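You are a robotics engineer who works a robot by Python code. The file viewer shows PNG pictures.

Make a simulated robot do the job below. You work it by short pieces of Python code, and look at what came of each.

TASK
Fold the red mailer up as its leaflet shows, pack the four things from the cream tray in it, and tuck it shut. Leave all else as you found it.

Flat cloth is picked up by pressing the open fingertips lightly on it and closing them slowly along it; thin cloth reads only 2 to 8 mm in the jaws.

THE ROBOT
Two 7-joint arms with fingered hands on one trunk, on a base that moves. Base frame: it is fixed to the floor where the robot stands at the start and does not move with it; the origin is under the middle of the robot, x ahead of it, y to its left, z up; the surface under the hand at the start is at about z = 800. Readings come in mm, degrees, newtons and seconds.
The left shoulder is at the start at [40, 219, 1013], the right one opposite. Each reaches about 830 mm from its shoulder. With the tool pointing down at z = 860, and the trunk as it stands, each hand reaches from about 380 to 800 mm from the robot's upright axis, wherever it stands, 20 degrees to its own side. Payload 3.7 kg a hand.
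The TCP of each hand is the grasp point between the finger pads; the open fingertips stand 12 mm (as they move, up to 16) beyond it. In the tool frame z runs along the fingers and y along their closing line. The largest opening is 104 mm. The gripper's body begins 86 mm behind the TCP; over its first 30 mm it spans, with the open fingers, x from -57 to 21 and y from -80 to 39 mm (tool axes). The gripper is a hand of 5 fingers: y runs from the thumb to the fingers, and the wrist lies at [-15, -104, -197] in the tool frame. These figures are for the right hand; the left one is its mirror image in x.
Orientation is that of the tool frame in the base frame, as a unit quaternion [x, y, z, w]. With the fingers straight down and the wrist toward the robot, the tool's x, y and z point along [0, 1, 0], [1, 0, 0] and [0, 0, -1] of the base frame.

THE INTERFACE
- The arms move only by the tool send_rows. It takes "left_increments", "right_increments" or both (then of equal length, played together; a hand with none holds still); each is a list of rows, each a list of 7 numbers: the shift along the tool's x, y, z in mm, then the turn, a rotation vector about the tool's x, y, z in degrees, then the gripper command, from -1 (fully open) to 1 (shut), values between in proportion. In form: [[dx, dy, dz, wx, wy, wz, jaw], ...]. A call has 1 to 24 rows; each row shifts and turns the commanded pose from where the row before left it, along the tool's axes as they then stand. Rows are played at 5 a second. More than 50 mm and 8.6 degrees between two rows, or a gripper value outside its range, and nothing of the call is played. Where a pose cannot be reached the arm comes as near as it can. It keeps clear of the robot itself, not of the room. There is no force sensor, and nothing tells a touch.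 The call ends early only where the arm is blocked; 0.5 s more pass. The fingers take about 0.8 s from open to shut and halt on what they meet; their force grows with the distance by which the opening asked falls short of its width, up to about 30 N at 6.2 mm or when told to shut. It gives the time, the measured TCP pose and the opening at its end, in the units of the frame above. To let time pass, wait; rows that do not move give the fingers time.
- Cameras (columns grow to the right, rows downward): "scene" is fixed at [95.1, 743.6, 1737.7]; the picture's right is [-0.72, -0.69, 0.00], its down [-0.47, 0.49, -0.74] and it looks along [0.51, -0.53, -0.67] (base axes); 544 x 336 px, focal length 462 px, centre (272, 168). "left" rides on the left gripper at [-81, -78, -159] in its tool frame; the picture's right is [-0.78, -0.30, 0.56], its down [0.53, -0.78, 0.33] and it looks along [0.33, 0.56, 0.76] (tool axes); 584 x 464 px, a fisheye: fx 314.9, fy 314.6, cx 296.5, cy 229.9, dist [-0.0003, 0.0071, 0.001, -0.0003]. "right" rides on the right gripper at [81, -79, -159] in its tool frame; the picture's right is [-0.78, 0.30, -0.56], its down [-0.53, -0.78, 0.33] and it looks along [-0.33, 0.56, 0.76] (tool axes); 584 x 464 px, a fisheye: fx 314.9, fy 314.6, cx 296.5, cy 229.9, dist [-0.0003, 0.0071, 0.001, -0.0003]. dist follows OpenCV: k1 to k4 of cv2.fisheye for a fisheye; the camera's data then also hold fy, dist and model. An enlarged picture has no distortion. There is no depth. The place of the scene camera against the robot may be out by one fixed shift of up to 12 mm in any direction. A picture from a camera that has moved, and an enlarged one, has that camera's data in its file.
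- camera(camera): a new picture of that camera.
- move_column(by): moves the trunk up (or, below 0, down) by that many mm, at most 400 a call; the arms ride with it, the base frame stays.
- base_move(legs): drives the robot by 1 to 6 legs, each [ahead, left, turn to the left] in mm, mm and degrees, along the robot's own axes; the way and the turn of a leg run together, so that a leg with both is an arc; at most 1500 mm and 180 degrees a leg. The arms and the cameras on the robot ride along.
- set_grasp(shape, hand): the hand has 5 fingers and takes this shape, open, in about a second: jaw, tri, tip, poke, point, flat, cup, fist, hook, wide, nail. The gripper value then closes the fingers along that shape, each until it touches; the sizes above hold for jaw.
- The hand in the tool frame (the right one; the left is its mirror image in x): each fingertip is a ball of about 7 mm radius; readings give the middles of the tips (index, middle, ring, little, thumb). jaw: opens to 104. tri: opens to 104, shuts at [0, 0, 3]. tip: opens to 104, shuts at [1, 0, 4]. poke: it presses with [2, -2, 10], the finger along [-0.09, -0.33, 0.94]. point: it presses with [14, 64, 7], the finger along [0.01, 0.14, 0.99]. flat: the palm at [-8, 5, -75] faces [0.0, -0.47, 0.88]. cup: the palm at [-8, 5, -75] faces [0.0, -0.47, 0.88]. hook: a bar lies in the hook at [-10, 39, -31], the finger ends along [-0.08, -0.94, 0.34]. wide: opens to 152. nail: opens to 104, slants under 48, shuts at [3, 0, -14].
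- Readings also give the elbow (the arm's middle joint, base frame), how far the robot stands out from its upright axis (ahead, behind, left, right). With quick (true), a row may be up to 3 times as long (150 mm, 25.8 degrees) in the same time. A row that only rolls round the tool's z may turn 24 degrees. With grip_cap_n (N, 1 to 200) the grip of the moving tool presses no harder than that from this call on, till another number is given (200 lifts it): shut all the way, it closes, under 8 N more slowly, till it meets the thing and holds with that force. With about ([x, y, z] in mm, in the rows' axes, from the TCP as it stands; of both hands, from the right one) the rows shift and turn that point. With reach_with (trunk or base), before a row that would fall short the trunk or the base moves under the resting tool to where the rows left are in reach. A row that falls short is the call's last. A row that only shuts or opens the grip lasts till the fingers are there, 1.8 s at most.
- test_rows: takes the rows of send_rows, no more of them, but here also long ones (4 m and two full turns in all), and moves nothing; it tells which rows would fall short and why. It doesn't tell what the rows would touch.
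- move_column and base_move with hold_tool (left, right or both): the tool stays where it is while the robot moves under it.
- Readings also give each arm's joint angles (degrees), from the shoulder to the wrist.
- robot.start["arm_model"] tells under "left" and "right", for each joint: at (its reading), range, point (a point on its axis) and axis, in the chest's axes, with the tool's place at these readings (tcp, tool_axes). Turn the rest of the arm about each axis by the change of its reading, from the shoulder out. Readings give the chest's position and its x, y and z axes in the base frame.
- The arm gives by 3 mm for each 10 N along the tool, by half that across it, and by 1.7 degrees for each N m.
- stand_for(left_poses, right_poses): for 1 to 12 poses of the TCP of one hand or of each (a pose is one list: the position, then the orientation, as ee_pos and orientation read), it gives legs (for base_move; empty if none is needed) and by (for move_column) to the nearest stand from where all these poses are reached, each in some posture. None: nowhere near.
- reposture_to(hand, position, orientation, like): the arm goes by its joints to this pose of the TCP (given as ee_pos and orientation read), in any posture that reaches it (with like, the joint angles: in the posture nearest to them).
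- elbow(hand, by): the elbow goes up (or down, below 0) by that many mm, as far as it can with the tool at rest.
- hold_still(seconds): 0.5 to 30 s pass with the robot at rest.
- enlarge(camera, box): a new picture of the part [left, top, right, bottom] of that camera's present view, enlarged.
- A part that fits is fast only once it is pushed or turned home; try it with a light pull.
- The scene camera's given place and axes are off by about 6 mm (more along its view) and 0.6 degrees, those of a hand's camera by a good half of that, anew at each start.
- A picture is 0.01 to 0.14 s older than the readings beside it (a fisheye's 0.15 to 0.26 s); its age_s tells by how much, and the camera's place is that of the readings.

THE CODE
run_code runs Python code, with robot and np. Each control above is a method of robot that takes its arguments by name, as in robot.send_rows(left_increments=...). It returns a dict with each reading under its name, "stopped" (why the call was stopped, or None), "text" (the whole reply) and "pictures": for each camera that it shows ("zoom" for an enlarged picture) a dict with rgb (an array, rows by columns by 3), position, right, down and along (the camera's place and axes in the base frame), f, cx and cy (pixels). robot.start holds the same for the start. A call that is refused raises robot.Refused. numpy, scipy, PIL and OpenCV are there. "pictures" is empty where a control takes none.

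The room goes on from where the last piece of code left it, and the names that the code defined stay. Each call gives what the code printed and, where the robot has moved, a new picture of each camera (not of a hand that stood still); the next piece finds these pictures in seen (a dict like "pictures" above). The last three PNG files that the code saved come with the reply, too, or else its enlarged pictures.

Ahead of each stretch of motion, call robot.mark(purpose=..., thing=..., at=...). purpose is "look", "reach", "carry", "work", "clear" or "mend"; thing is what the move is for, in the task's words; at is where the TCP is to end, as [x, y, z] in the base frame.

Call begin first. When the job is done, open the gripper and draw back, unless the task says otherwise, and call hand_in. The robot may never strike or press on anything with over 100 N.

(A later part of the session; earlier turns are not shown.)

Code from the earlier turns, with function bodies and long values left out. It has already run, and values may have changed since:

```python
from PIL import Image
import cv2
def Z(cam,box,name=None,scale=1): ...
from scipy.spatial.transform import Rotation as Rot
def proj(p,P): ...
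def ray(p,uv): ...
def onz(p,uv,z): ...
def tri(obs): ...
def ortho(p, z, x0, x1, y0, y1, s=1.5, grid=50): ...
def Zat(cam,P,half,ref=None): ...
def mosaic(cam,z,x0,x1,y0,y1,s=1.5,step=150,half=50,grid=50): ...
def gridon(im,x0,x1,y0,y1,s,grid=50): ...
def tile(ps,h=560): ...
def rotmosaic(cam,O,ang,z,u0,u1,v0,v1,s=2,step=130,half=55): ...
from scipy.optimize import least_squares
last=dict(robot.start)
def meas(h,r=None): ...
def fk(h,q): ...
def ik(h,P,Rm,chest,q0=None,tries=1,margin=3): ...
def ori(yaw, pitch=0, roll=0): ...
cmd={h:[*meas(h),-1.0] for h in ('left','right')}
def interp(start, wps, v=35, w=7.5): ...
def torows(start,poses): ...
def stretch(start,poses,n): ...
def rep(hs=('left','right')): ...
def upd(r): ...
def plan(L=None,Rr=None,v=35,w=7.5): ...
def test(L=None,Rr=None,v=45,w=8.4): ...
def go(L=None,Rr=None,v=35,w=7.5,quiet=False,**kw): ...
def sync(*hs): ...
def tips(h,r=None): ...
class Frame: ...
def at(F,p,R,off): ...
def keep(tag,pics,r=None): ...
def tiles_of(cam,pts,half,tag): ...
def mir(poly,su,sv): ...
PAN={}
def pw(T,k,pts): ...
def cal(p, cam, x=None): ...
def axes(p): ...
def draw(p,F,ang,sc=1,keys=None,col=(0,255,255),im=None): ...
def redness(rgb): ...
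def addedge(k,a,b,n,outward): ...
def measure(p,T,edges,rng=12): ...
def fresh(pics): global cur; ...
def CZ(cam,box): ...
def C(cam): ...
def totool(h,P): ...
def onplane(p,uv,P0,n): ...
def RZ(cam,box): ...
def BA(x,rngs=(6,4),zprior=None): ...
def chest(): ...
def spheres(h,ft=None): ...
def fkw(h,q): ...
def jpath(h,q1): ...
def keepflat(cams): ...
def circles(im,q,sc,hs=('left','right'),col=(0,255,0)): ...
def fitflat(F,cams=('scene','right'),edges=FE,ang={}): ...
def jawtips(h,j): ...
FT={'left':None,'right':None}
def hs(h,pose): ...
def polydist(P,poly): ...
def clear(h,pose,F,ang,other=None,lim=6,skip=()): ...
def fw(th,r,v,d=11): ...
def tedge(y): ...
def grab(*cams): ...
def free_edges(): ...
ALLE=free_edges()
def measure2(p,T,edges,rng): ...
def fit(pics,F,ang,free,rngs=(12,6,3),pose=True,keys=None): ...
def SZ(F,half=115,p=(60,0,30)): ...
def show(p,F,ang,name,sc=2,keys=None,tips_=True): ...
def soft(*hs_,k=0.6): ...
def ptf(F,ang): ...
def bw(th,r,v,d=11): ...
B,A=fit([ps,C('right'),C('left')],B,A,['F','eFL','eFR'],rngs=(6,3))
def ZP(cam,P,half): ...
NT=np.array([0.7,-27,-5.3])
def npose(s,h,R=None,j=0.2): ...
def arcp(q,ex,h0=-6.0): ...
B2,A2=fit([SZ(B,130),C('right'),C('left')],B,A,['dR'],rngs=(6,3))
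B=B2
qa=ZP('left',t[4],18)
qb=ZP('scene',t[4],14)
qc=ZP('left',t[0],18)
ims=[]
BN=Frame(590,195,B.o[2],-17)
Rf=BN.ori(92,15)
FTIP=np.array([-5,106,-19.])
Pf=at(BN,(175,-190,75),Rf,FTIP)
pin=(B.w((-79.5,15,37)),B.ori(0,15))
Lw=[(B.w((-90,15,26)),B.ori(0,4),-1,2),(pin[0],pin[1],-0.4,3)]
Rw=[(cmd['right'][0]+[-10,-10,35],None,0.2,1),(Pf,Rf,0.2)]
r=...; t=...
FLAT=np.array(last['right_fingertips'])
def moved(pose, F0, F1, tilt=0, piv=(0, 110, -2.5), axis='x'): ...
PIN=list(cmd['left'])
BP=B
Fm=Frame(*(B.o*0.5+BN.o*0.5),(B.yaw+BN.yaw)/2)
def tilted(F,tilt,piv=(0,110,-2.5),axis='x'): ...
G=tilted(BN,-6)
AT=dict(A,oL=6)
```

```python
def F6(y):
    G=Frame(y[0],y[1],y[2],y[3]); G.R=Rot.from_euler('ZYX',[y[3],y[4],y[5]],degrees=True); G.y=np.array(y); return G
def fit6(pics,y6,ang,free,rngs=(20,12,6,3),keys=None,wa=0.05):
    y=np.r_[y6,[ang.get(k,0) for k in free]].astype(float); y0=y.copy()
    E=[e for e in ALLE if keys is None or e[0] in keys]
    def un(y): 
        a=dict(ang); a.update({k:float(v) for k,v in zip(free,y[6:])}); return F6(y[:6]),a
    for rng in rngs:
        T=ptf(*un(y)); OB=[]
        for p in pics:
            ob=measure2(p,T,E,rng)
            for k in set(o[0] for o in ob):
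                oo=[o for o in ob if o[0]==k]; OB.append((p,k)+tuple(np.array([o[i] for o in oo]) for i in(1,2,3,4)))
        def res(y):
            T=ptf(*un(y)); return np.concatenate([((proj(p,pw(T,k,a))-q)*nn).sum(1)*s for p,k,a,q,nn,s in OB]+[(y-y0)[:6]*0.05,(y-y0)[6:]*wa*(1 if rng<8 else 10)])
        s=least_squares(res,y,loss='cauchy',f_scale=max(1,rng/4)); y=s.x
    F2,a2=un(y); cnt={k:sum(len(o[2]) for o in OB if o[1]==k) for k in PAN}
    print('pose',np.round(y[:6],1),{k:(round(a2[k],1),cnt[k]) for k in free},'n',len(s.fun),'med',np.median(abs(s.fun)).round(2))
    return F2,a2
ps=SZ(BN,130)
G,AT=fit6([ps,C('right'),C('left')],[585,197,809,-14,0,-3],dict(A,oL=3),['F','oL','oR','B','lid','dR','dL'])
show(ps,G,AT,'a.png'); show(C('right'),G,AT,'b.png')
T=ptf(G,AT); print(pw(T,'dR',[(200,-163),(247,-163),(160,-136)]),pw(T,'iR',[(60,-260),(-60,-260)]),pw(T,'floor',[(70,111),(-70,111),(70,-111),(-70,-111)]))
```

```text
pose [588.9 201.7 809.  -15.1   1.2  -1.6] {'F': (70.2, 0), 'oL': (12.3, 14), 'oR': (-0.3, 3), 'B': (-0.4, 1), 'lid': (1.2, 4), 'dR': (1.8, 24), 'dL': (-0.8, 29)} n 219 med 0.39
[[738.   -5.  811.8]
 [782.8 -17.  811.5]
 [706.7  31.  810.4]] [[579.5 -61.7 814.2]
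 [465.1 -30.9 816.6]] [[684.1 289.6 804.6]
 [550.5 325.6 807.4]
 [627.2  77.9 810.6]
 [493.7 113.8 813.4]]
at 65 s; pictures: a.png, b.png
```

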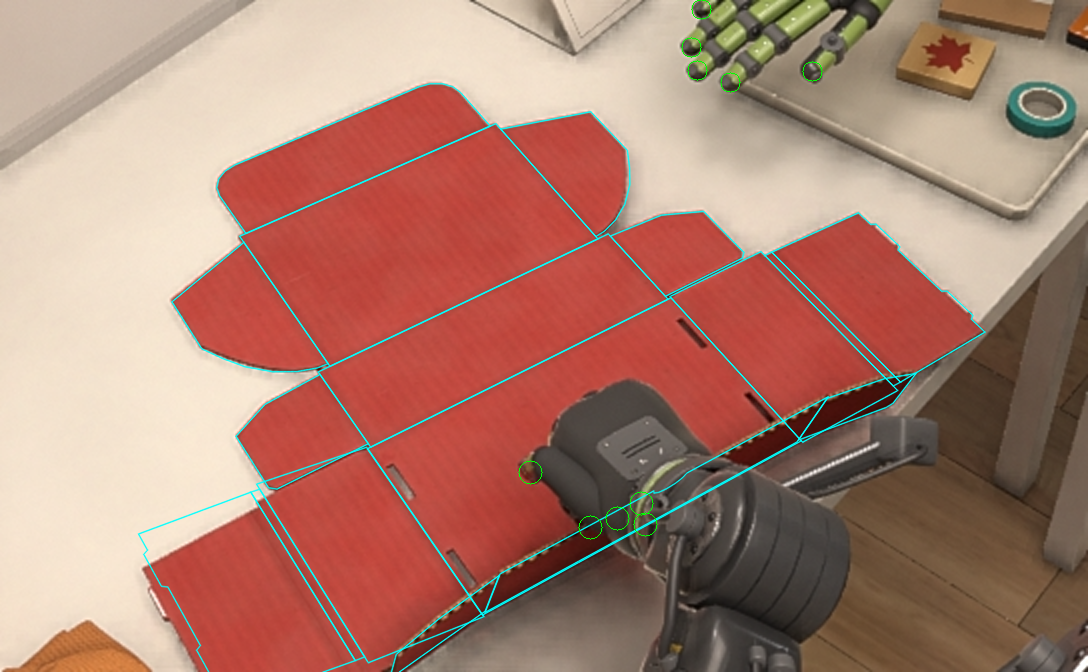

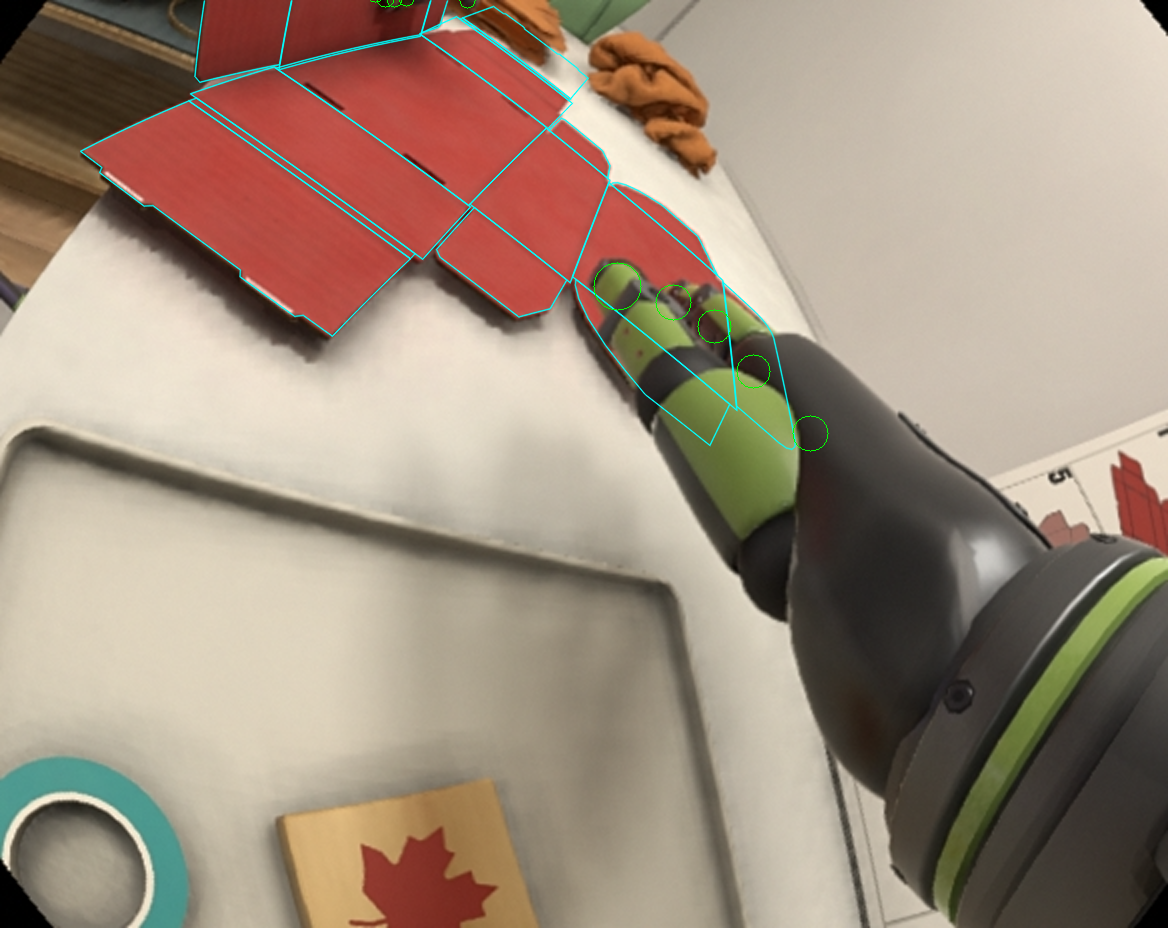

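```python
B=Frame(589,201,803.1,-15.1)
IDX=FLAT[0]
def fpose(p,yaw,pitch,roll=0): 
    R=B.ori(yaw,pitch,roll); return (at(B,p,R,IDX),R,-1.0)
pre=fpose((176,-192,9),100,15)
print(clear('right',pre,B,A,lim=12))
W,rr,nm=hs('right',pre); m=(W[:,1]<-105)&(W[:,1]>-150); print('over rim',(W[m,2]-rr[m]).min())
Lw=[(cmd['left'][0]+[0,0,14],B.R*Rot.from_euler('x',-6,degrees=True)*B.R.inv()*cmd['left'][1],1.0,4)]
Rw=[fpose((176,-196,35),98,15)+(3,),pre+(2,)]
r=test(L=Lw,Rr=Rw)
robot.mark(purpose='reach',thing='back wall of the red mailer',at=list(map(float,pre[0])))
go(L=Lw,Rr=Rw)
grab('left','right','scene'); ps=SZ(B,130)
G,AT=fit6([ps,C('right'),C('left')],[589,201,820,-15,1.5,-4.5],dict(A,oL=2),['F','oR','B','lid','dR','dL'])
show(ps,G,AT,'a.png'); show(C('right'),G,AT,'b.png')
T=ptf(G,AT); print(pw(T,'dR',[(200,-163),(247,-163),(160,-136)])); print(tips('right'))
```

```text
table/ring20:2
over rim 825.5200326629475
every row is in reach
left fingertips at the last pose, as now bent (base frame): [[518.0, 233.0, 861.0], [523.0, 248.0, 858.0], [528.0, 263.0, 858.0], [567.0, 271.0, 876.0], [508.0, 239.0, 858.0]]
right fingertips at the last pose, as now bent (base frame): [[705.0, -27.0, 816.0], [728.0, -18.0, 815.0], [749.0, -30.0, 816.0], [770.0, -55.0, 823.0], [672.0, -69.0, 828.0]]
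left tcp [522.  237.7 863. ] err [ 2.2  1.3 -0.7] rot [-0.2  0.2 -0.2] w 1.6 q [ 23  45 -45 143  20 -72  54] elb [269 573 914]
right tcp [ 709.3 -114.   769.7] err [-1.4  1.1  0.4] rot [-0.1 -0.1 -0. ] w 95.9 q [ 45  38 -30  54  99 -85 -87] elb [ 415 -255  954]
pose [590.  200.1 820.5 -14.3   1.9  -5.6] {'F': (70.9, 0), 'oR': (0.3, 2), 'B': (0.2, 0), 'lid': (0.1, 3), 'dR': (1.3, 27), 'dL': (2.3, 31)} n 199 med 0.36
[[742.4  -3.9 831.4]
 [787.4 -15.4 830.1]
 [710.6  31.5 829.4]]
[[705.1 -26.8 817.7]
 [728.3 -17.6 816.7]
 [748.7 -29.1 817.1]
 [769.7 -55.  824.1]
 [671.8 -68.7 828.6]]
at 67 s; pictures: scene, right, left, a.png, b.png
```

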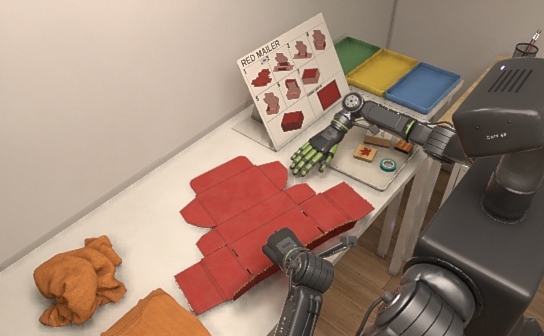

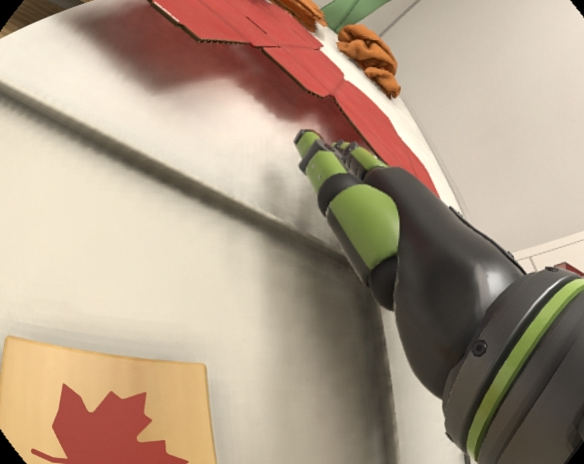

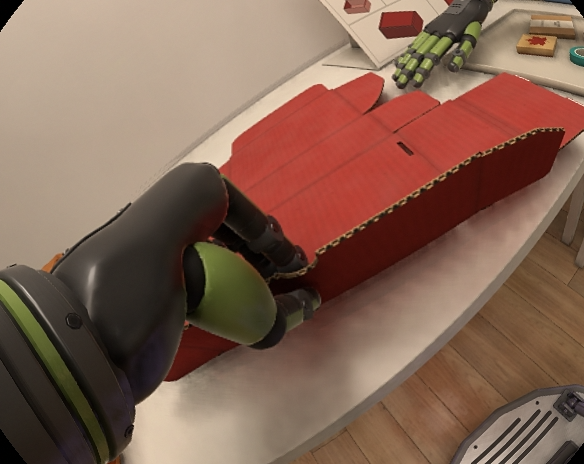

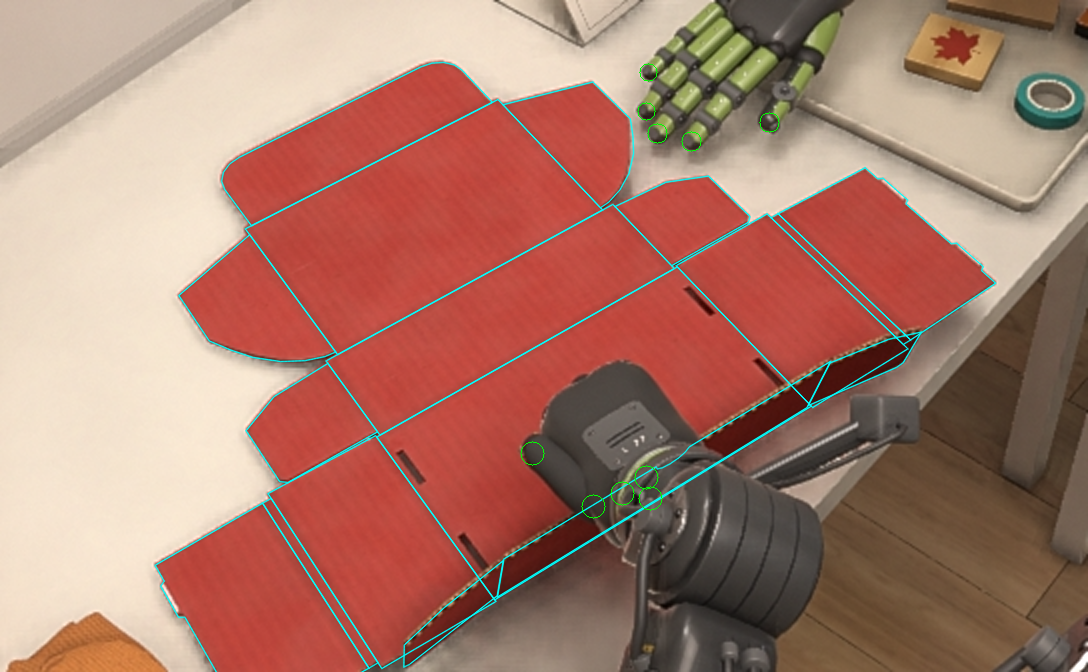

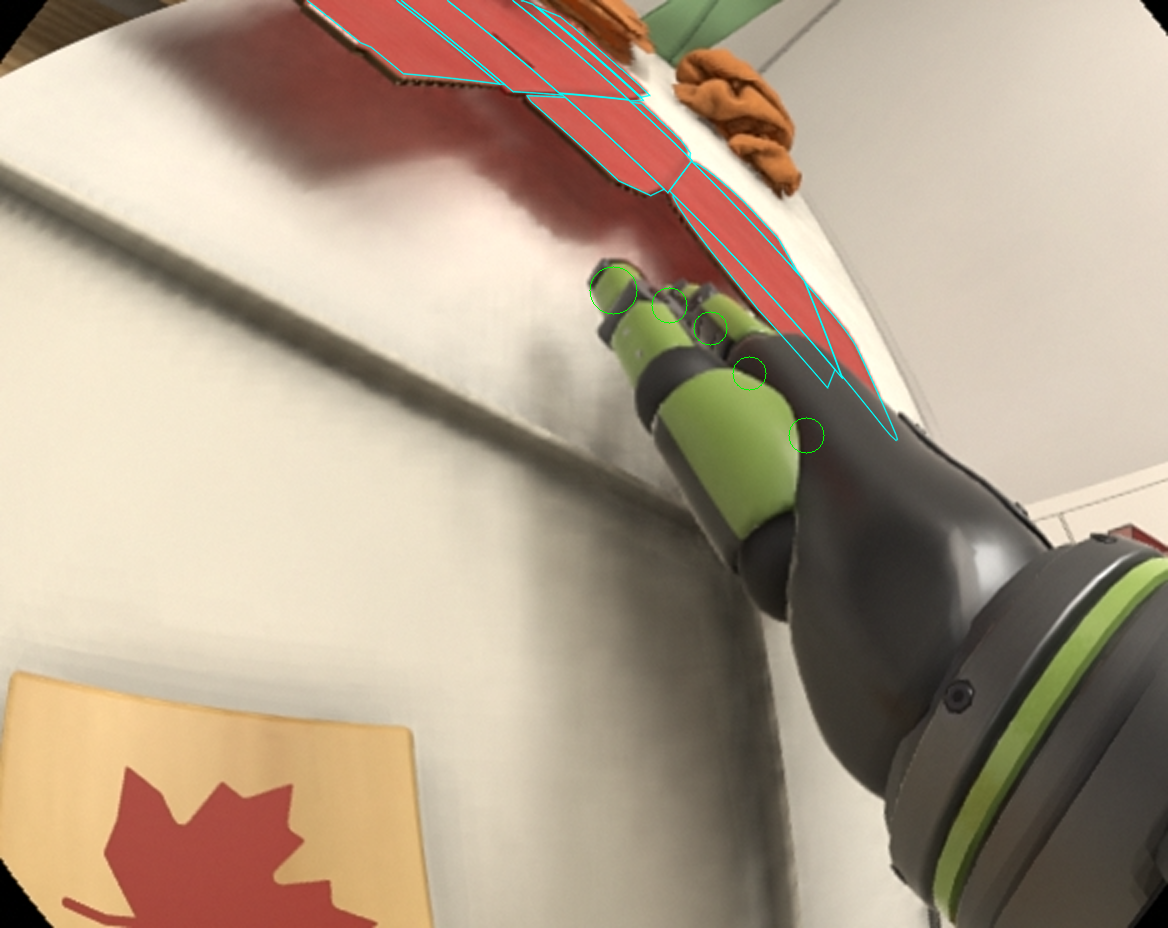

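```python
print(FLAT,np.array(last['right_fingertips']),B.b(tips('right')), B.b(pre[0]+pre[1].apply(IDX)))
```

```text
[[  9.3  92.6 -19.5]
 [-11.5 102.1 -15.7]
 [-31.6  91.4 -16.7]
 [-56.2  65.3 -26.3]
 [ 47.5  50.9 -45. ]] [[ 11.8  96.  -24.1]
 [-10.5 106.5 -20.2]
 [-31.8  97.3 -23. ]
 [-55.   76.  -35.9]
 [ 41.2  55.6 -46.2]] [[ 171.4 -189.6   14.6]
 [ 191.5 -174.8   13.6]
 [ 214.1 -180.6   14. ]
 [ 241.1 -200.1   21. ]
 [ 150.2 -238.8   25.5]] [ 176. -192.    9.]
at 67 s; pictures: none, as the robot has not moved
```

```python
FLAT=np.array(last['right_fingertips']); IDX=FLAT[0]; B=Frame(590,200,803.1,-14.3)
soft('right',k=0.5)
ins=fpose((172,-98,10),102,21)
W,rr,nm=hs('right',ins); m=(W[:,1]<-105)&(W[:,1]>-150); print('over rim',(W[m,2]-rr[m]).min(),clear('right',ins,B,dict(A,B=12),lim=8))
robot.mark(purpose='reach',thing='back wall of the red mailer',at=list(map(float,ins[0])))
go(Rr=[fpose((175,-186,8.5),100,16)+(1,),fpose((174,-150,9),101,18)+(2,),ins+(3,)])
down=moved(PIN,BP,B,0)
hl=(B.w((-80,5,9)),B.ori(0,-2.5),-1)
robot.mark(purpose='carry',thing='red mailer',at=list(map(float,down[0])))
go(L=[(down[0],down[1],1.0,4)])
robot.mark(purpose='reach',thing='floor of the red mailer',at=list(map(float,hl[0])))
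go(L=[(None,None,0.2,1),(B.w((-80,8,36)),B.ori(0,4),-1,3)])
grab('left','right','scene'); ps=SZ(B,130)
G,AT=fit6([ps,C('right'),C('left')],[590,200,810,-14.3,0,-3],dict(A,B=5),['F','oR','B','lid','dR','dL'])
show(ps,G,AT,'a.png'); show(C('right'),G,AT,'b.png')
```

```text
over rim 825.769702718902 lid/middle13:-3 dR/ring28:-10 table/ring20:6
right tcp [740.  -18.4 756.4] err [-1.   0.4  0.2] rot [0.1 0.3 0.1] w 95.9 q [ 51  24 -31  39  97 -83 -93] elb [ 460 -185  954]
left tcp [518.8 236.4 839.8] err [ 2.   2.8 -0.2] rot [-0.   0.1  0.1] w 0.0 q [ 23  37 -54 143   4 -85  50] elb [284 541 887]
left tcp [514.8 228.8 839. ] err [ 0.3  1.3 -0.1] rot [-0.1 -0.2 -0.2] w 96.7 q [ 30  32 -52 139  17 -97  48] elb [321 516 886]
pose [596.4 206.2 820.6  -9.9  -0.7  -4.9] {'F': (80.8, 0), 'oR': (-4.0, 3), 'B': (-3.4, 0), 'lid': (3.7, 2), 'dR': (4.4, 8), 'dL': (-3.0, 8)} n 75 med 0.35
at 72 s; pictures: scene, right, left, a.png, b.png
```

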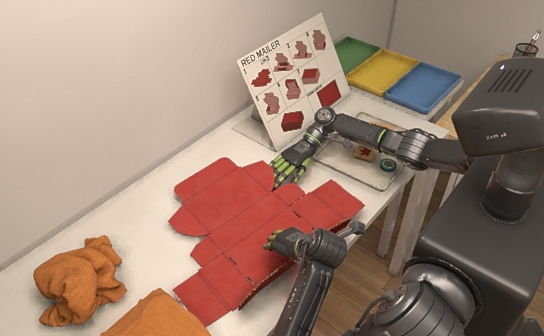

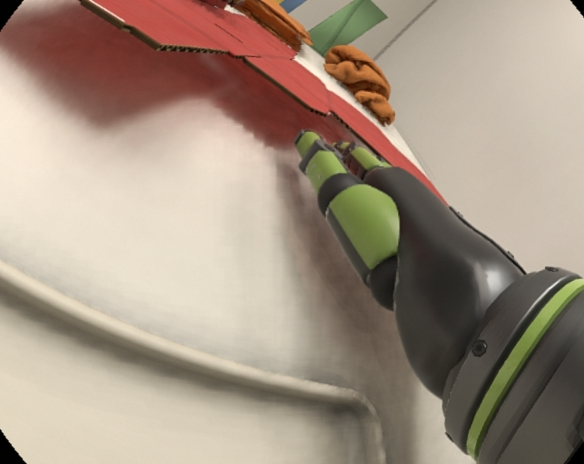

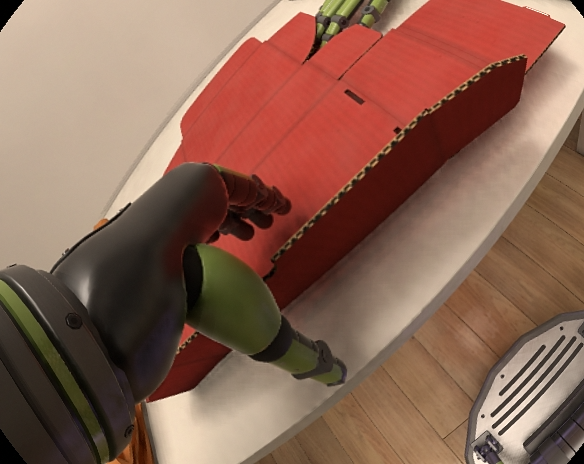

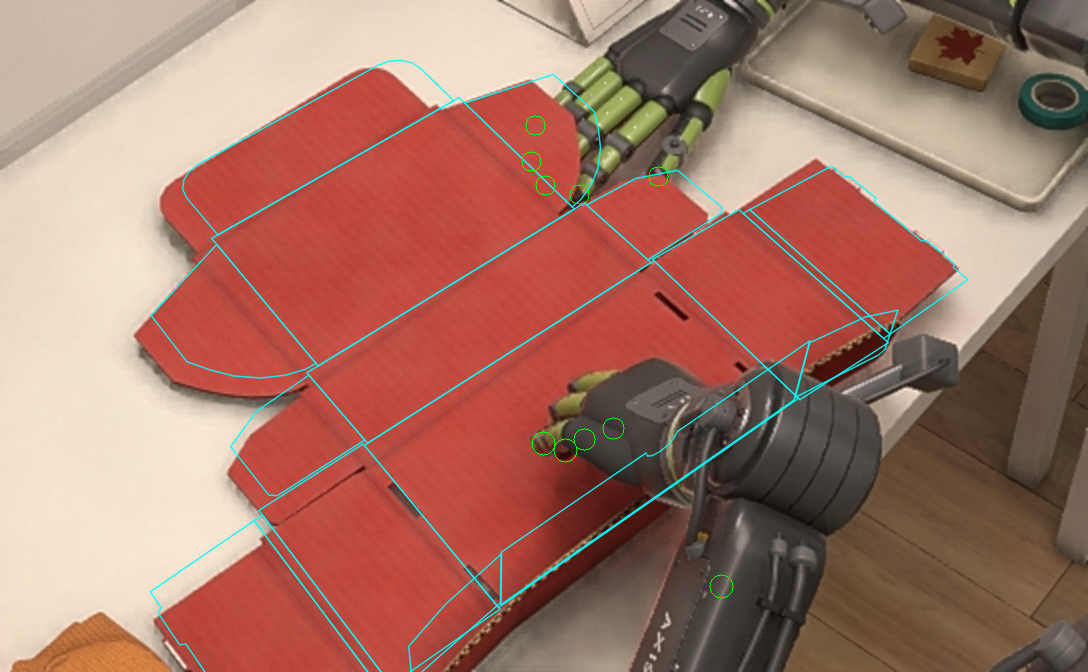

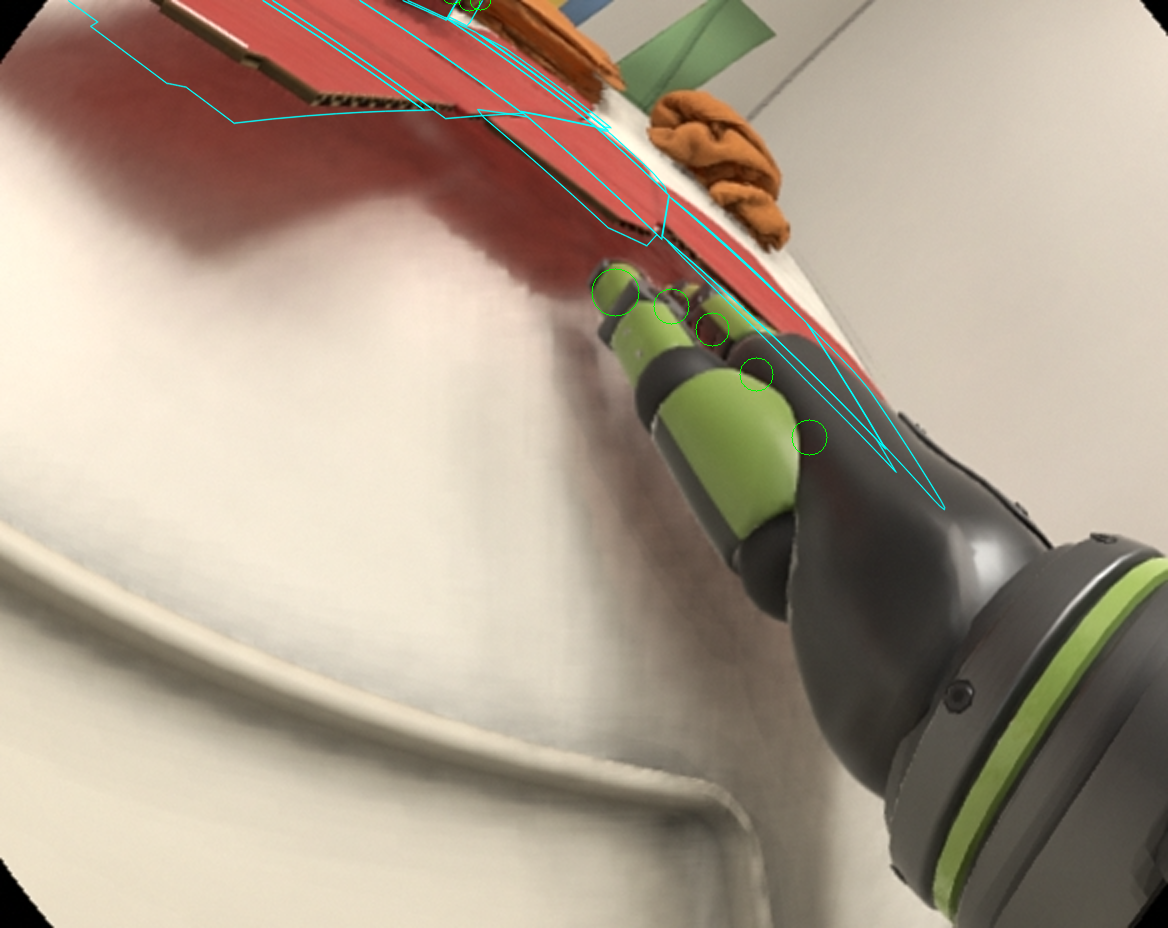

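```python
G,AT=fit6([ps,C('right'),C('left')],[590,212,822,-6,-2,-6],dict(A),['F'],rngs=(25,20,12,6,3))
G,AT=fit6([ps,C('right'),C('left')],G.y,AT,['F','oR','oL','B','lid','dR','dL'],rngs=(6,3))
show(ps,G,AT,'a.png'); show(C('left'),G,AT,'b.png')
print(G.b(tips('right')),G.b(tips('left')))
T=ptf(G,AT); print(pw(T,'floor',[(70,111),(-70,111),(70,-111),(-70,-111)]),pw(T,'iL',[(64,260),(-64,260)]))
```

```text
pose [592.5 210.1 812.2  -6.8  -2.1  -4.9] {'F': (70.0, 0)} n 136 med 0.48
pose [591.9 210.1 809.9  -6.7  -2.5  -4.7] {'F': (72.4, 0), 'oR': (1.6, 2), 'oL': (3.6, 3), 'B': (1.3, 0), 'lid': (-2.8, 8), 'dR': (3.7, 16), 'dL': (2.1, 18)} n 149 med 0.43
[[ 156.4 -129.6  -14.3]
 [ 177.5 -117.   -14.1]
 [ 201.  -124.7  -15.1]
 [ 224.9 -147.3  -15.2]
 [ 130.9 -177.8  -11. ]] [[ -21.4   -6.6   31. ]
 [ -16.8   11.1   32. ]
 [ -17.2   25.8   36.5]
 [ -16.2   39.8   56.7]
 [-136.2   15.4   30.2]]
[[673.7 310.5 803.9]
 [536.4 326.7 797.8]
 [647.3  93.5 822. ]
 [510.1 109.7 815.9]] [[685.1 457.3 800.7]
 [559.6 472.1 795.1]]
at 72 s; pictures: a.png, b.png
```

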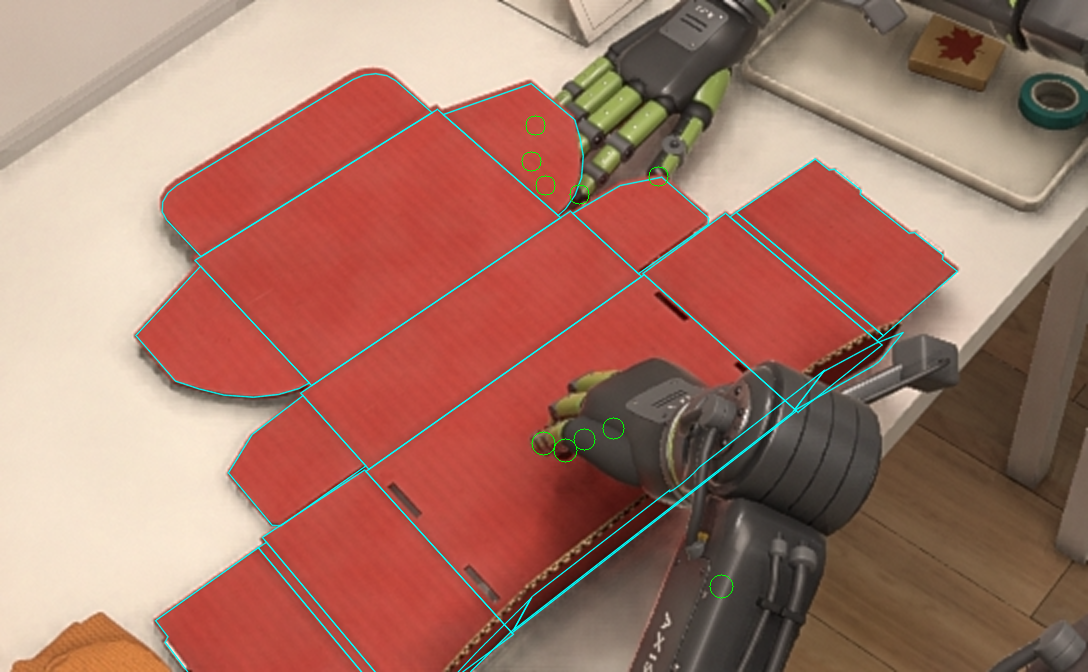

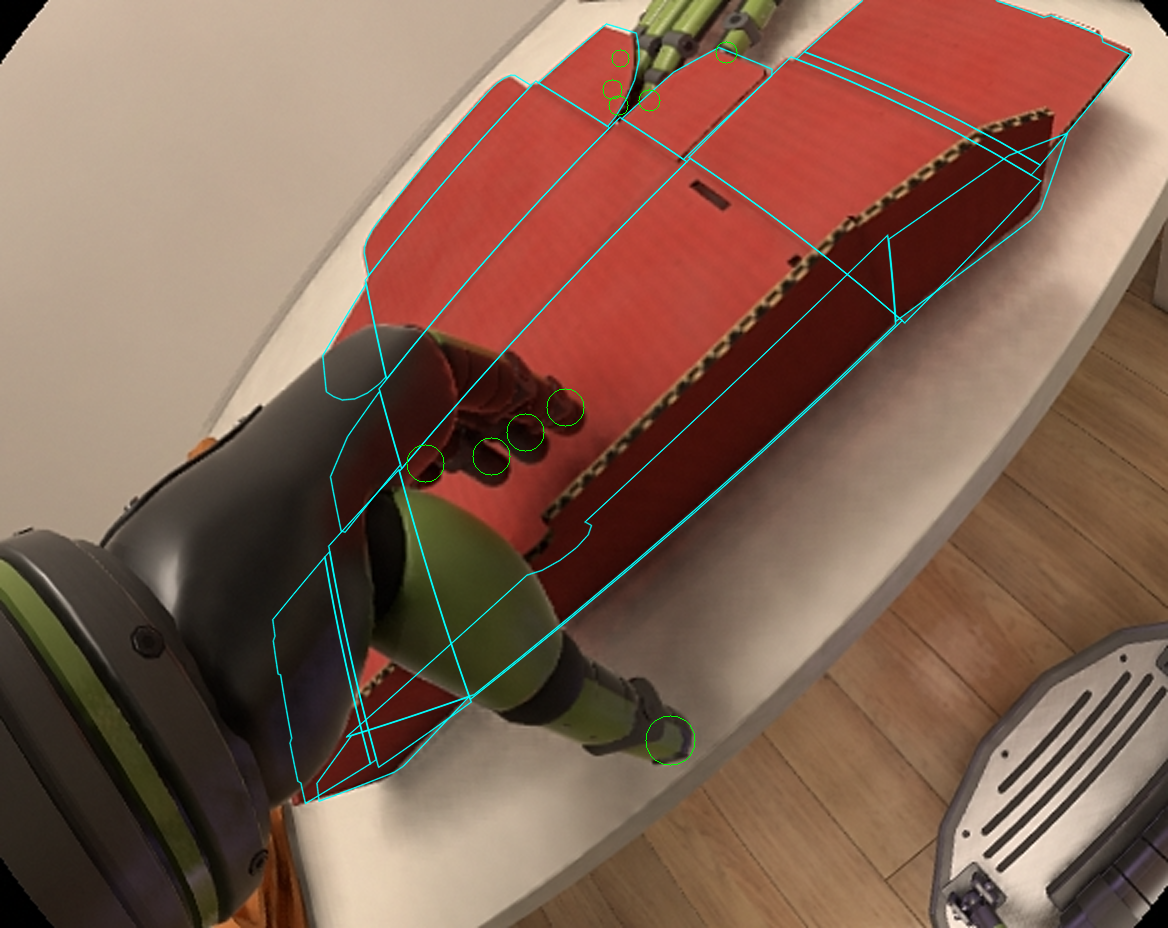

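```python
im=None
for a,col in ((78,(0,255,255)),(86,(255,255,0))): im=draw(C('left'),G,dict(AT,F=a),2,keys=['F','eFR'],col=col,im=im)
Image.fromarray(im).save('c.png')
B=Frame(591,211,803.1,-6.8); soft('left',k=0.6)
hl=(B.w((-78,-2,8)),B.ori(-4,-2.5),-1)
robot.mark(purpose='work',thing='floor of the red mailer',at=list(map(float,hl[0])))
go(L=[(B.w((-78,0,24)),B.ori(-5,-1),-1,2),hl+(3,)])
grab('left','right','scene'); ps=SZ(B,130)
B,A=fit([ps,C('right'),C('left')],B,dict(A,B=8,dR=5),['F','B','lid','dR','dL','tuck'],rngs=(15,10,6,3))
show(ps,B,A,'a.png'); show(C('left'),B,A,'b.png'); print(B.b(tips('right')),B.b(tips('left')))
```

```text
left tcp [515.8 218.8 815.5] err [2.5 0.6 4.4] rot [-0.1 -1.1  0.4] w 94.1 q [  31   28  -54  133   17 -100   51] elb [328 496 882]
pose [592.8 213.5  -6.6] {'F': (73.9, 0), 'B': (8.6, 0), 'lid': (2.4, 9), 'dR': (15.9, 10), 'dL': (-0.9, 31), 'tuck': (0.5, 51)} n 196 med 0.41
[[ 155.6 -133.7    9.8]
 [ 177.4 -121.6    8.2]
 [ 200.1 -128.9   10.3]
 [ 224.  -151.4   13. ]
 [ 129.8 -181.5   16.2]] [[ -20.5  -13.2    8.2]
 [ -17.6    4.7    7.9]
 [ -14.9   19.8   10.6]
 [ -17.5   35.2   30.4]
 [-136.1    0.3   13. ]]
at 74 s; pictures: scene, left, c.png, a.png, b.png
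```

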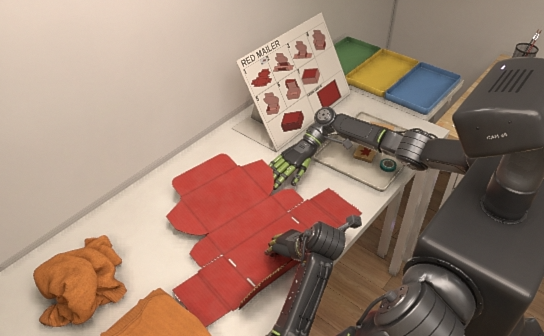

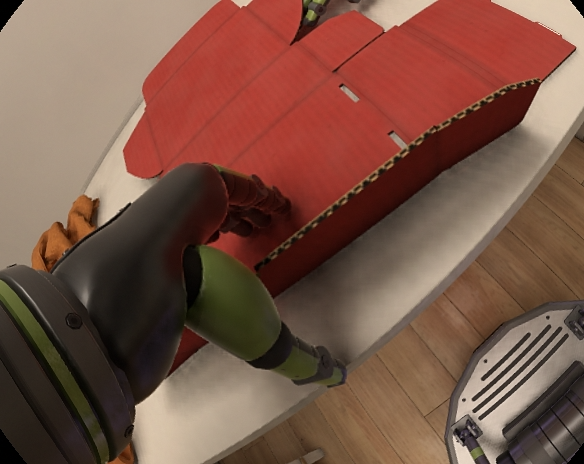

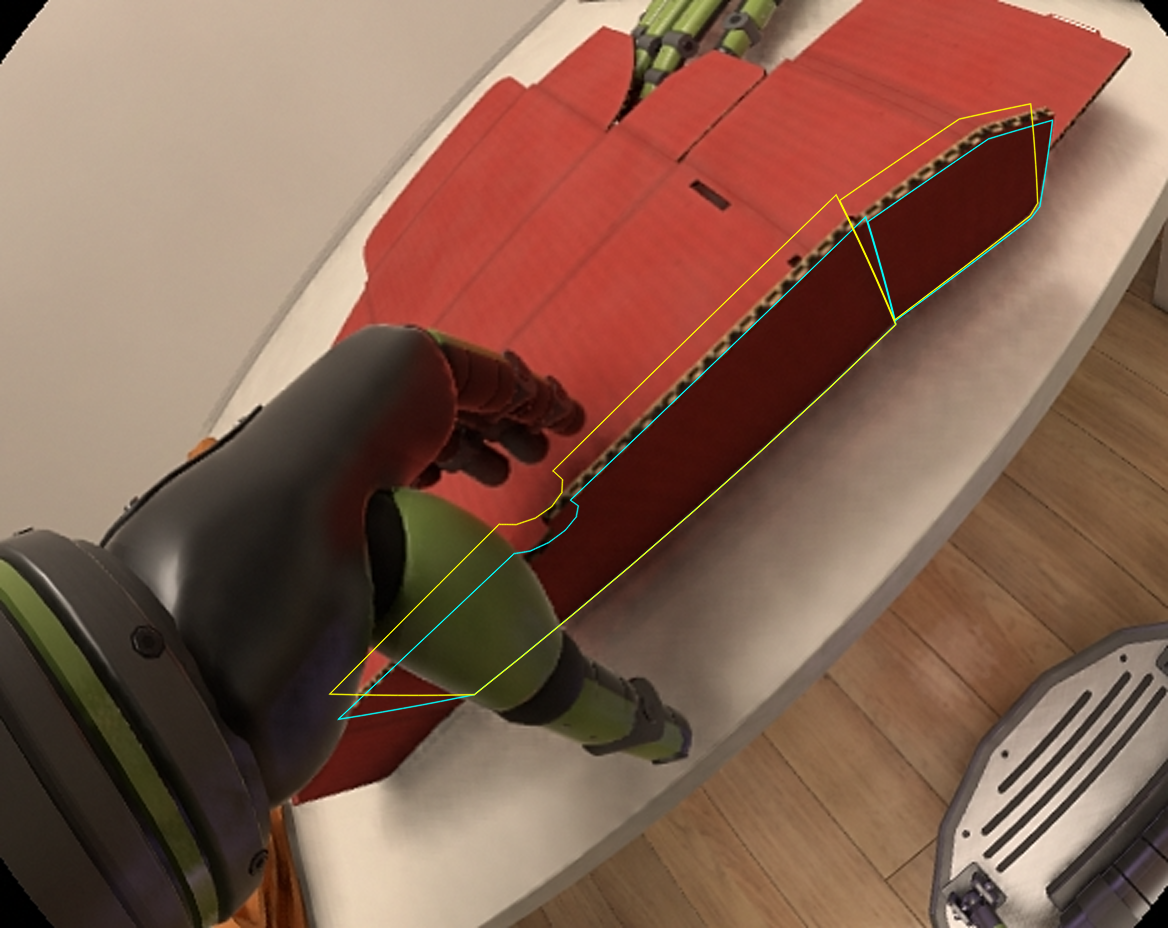

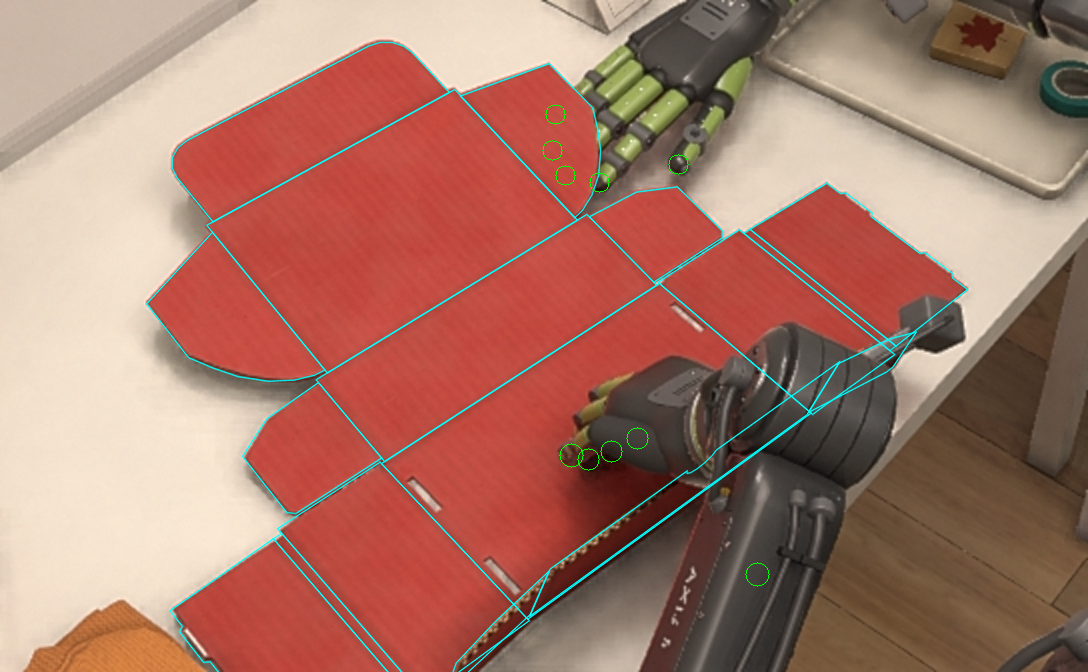

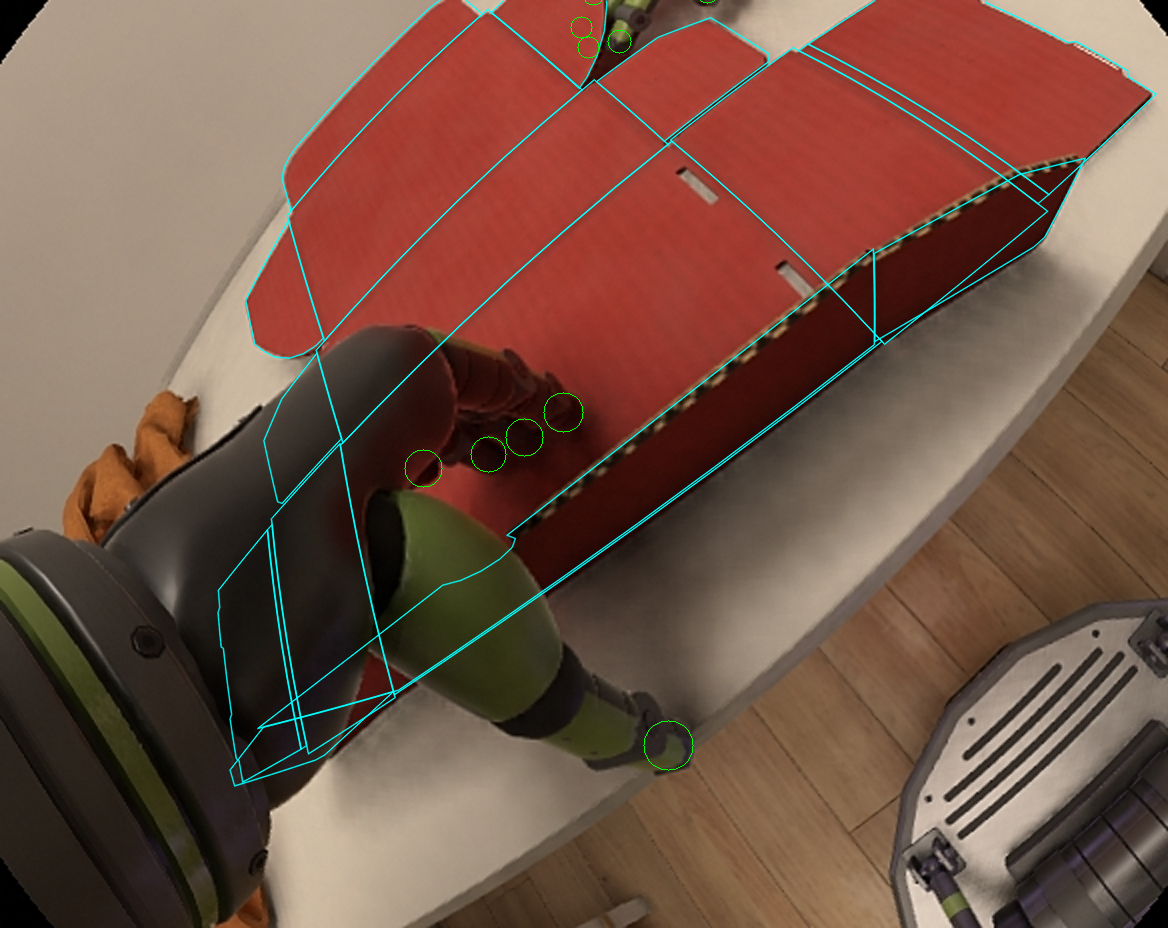

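```python
A.update(F=74,B=9,lid=2,dR=16,dL=0,tuck=0)
soft('right',k=0.5)
Rw=[]
for th,r_,v_,yw,pt,d in [(16,98,-108,98,22,14),(28,97,-92,98,24,14),(45,90,-88,100,24,13),(62,82,-88,102,24,11),(78,75,-88,103,22,10),(94,68,-88,104,20,9.5),(110,62,-88,104,18,9.5),(125,58,-88,104,16,9.5),(138,56,-88,103,14,9.5)]:
    pose=fpose(bw(th,r_,v_,d),yw,pt); Rw.append(pose+(2,)); a=dict(A,B=th,lid=0,dR=8)
    print(th,clear('right',pose,B,a,cmd['left'],lim=3),'|',clear('left',cmd['left'],B,a,skip=['floor','F'],lim=3))
r=test(Rr=Rw)
```

```text
16 dR/index6:-8 | table/middle10:-2
28 lid/index2:1 dR/index6:-6 | table/middle10:-2
45 lid/index3:0 dR/index6:-1 | table/middle10:-2
62 lid/index2:2 dR/index3:1 | table/middle10:-2
78 B/index0:3 lid/index0:2 dR/index2:3 | table/middle10:-2
94 B/index0:1 lid/index0:2 eBR/thumb41:3 | table/middle10:-2
110 B/index0:1 eBR/thumb41:1 | table/middle10:-2
125 B/index0:1 eBR/thumb41:2 | table/middle10:-2
138 B/index0:1 | lid/palm61:-3 tuck/wrist67:-22 table/middle10:-2
every row is in reach
right fingertips at the last pose, as now bent (base frame): [[615.0, 122.0, 845.0], [637.0, 135.0, 842.0], [660.0, 129.0, 845.0], [684.0, 107.0, 852.0], [591.0, 75.0, 857.0]]
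at 76 s; pictures: scene
```

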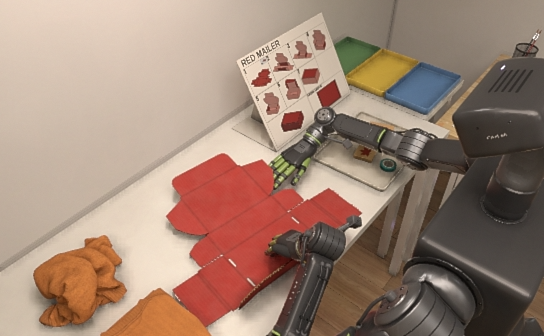

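```python
robot.mark(purpose='work',thing='back wall of the red mailer',at=list(map(float,Rw[5][0])))
go(Rr=Rw[:6])
grab('left','right','scene'); ps=SZ(B,130,(40,0,80))
B2,A2=fit([ps,C('right'),C('left')],B,dict(A,B=90,lid=3,dR=8),['B','lid','dR','dL','tuck','eBR','eBL'],rngs=(25,15,10,6,3))
show(ps,B2,A2,'a.png'); show(C('left'),B2,A2,'b.png'); show(C('right'),B2,A2,'c.png'); print(B2.b(tips('right')),B2.b(tips('left'))); rep()
```

```text
right tcp [675.9  38.9 815.6] err [-2.3  1.   0.7] rot [ 0.3  0.6 -0.2] w 0.1 q [ 58  39 -62  69 121 -70 -80] elb [ 447 -252  990]
pose [588.3 219.   -0.9] {'B': (95.6, 2), 'lid': (-13.3, 9), 'dR': (31.7, 2), 'dL': (53.4, 2), 'tuck': (0.0, 0), 'eBR': (0.0, 0), 'eBL': (3.6, 6)} n 115 med 0.57
[[  66.4  -98.2   70.9]
 [  87.7  -86.1   68.3]
 [ 111.9  -91.9   69.1]
 [ 137.1 -112.8   72. ]
 [  45.1 -148.8   75.6]] [[ -19.1  -16.3    8.8]
 [ -17.5   -0.5    7.4]
 [ -10.2   15.9   11.2]
 [ -11.3   31.5   31. ]
 [-132.8    8.5   13.3]]
left tcp [513.9 219.1 815.9] err [0.6 0.9 4.8] rot [-0.1 -1.3  0.4] w 93.8 q [  31   28  -54  134   17 -101   51] elb [333 496 878]
right tcp [675.9  38.9 815.6] err [-2.3  1.   0.7] rot [ 0.3  0.6 -0.2] w 0.1 q [ 58  39 -62  69 121 -70 -80] elb [ 447 -252  990]
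at 80 s; pictures: scene, right, a.png, b.png, c.png
```

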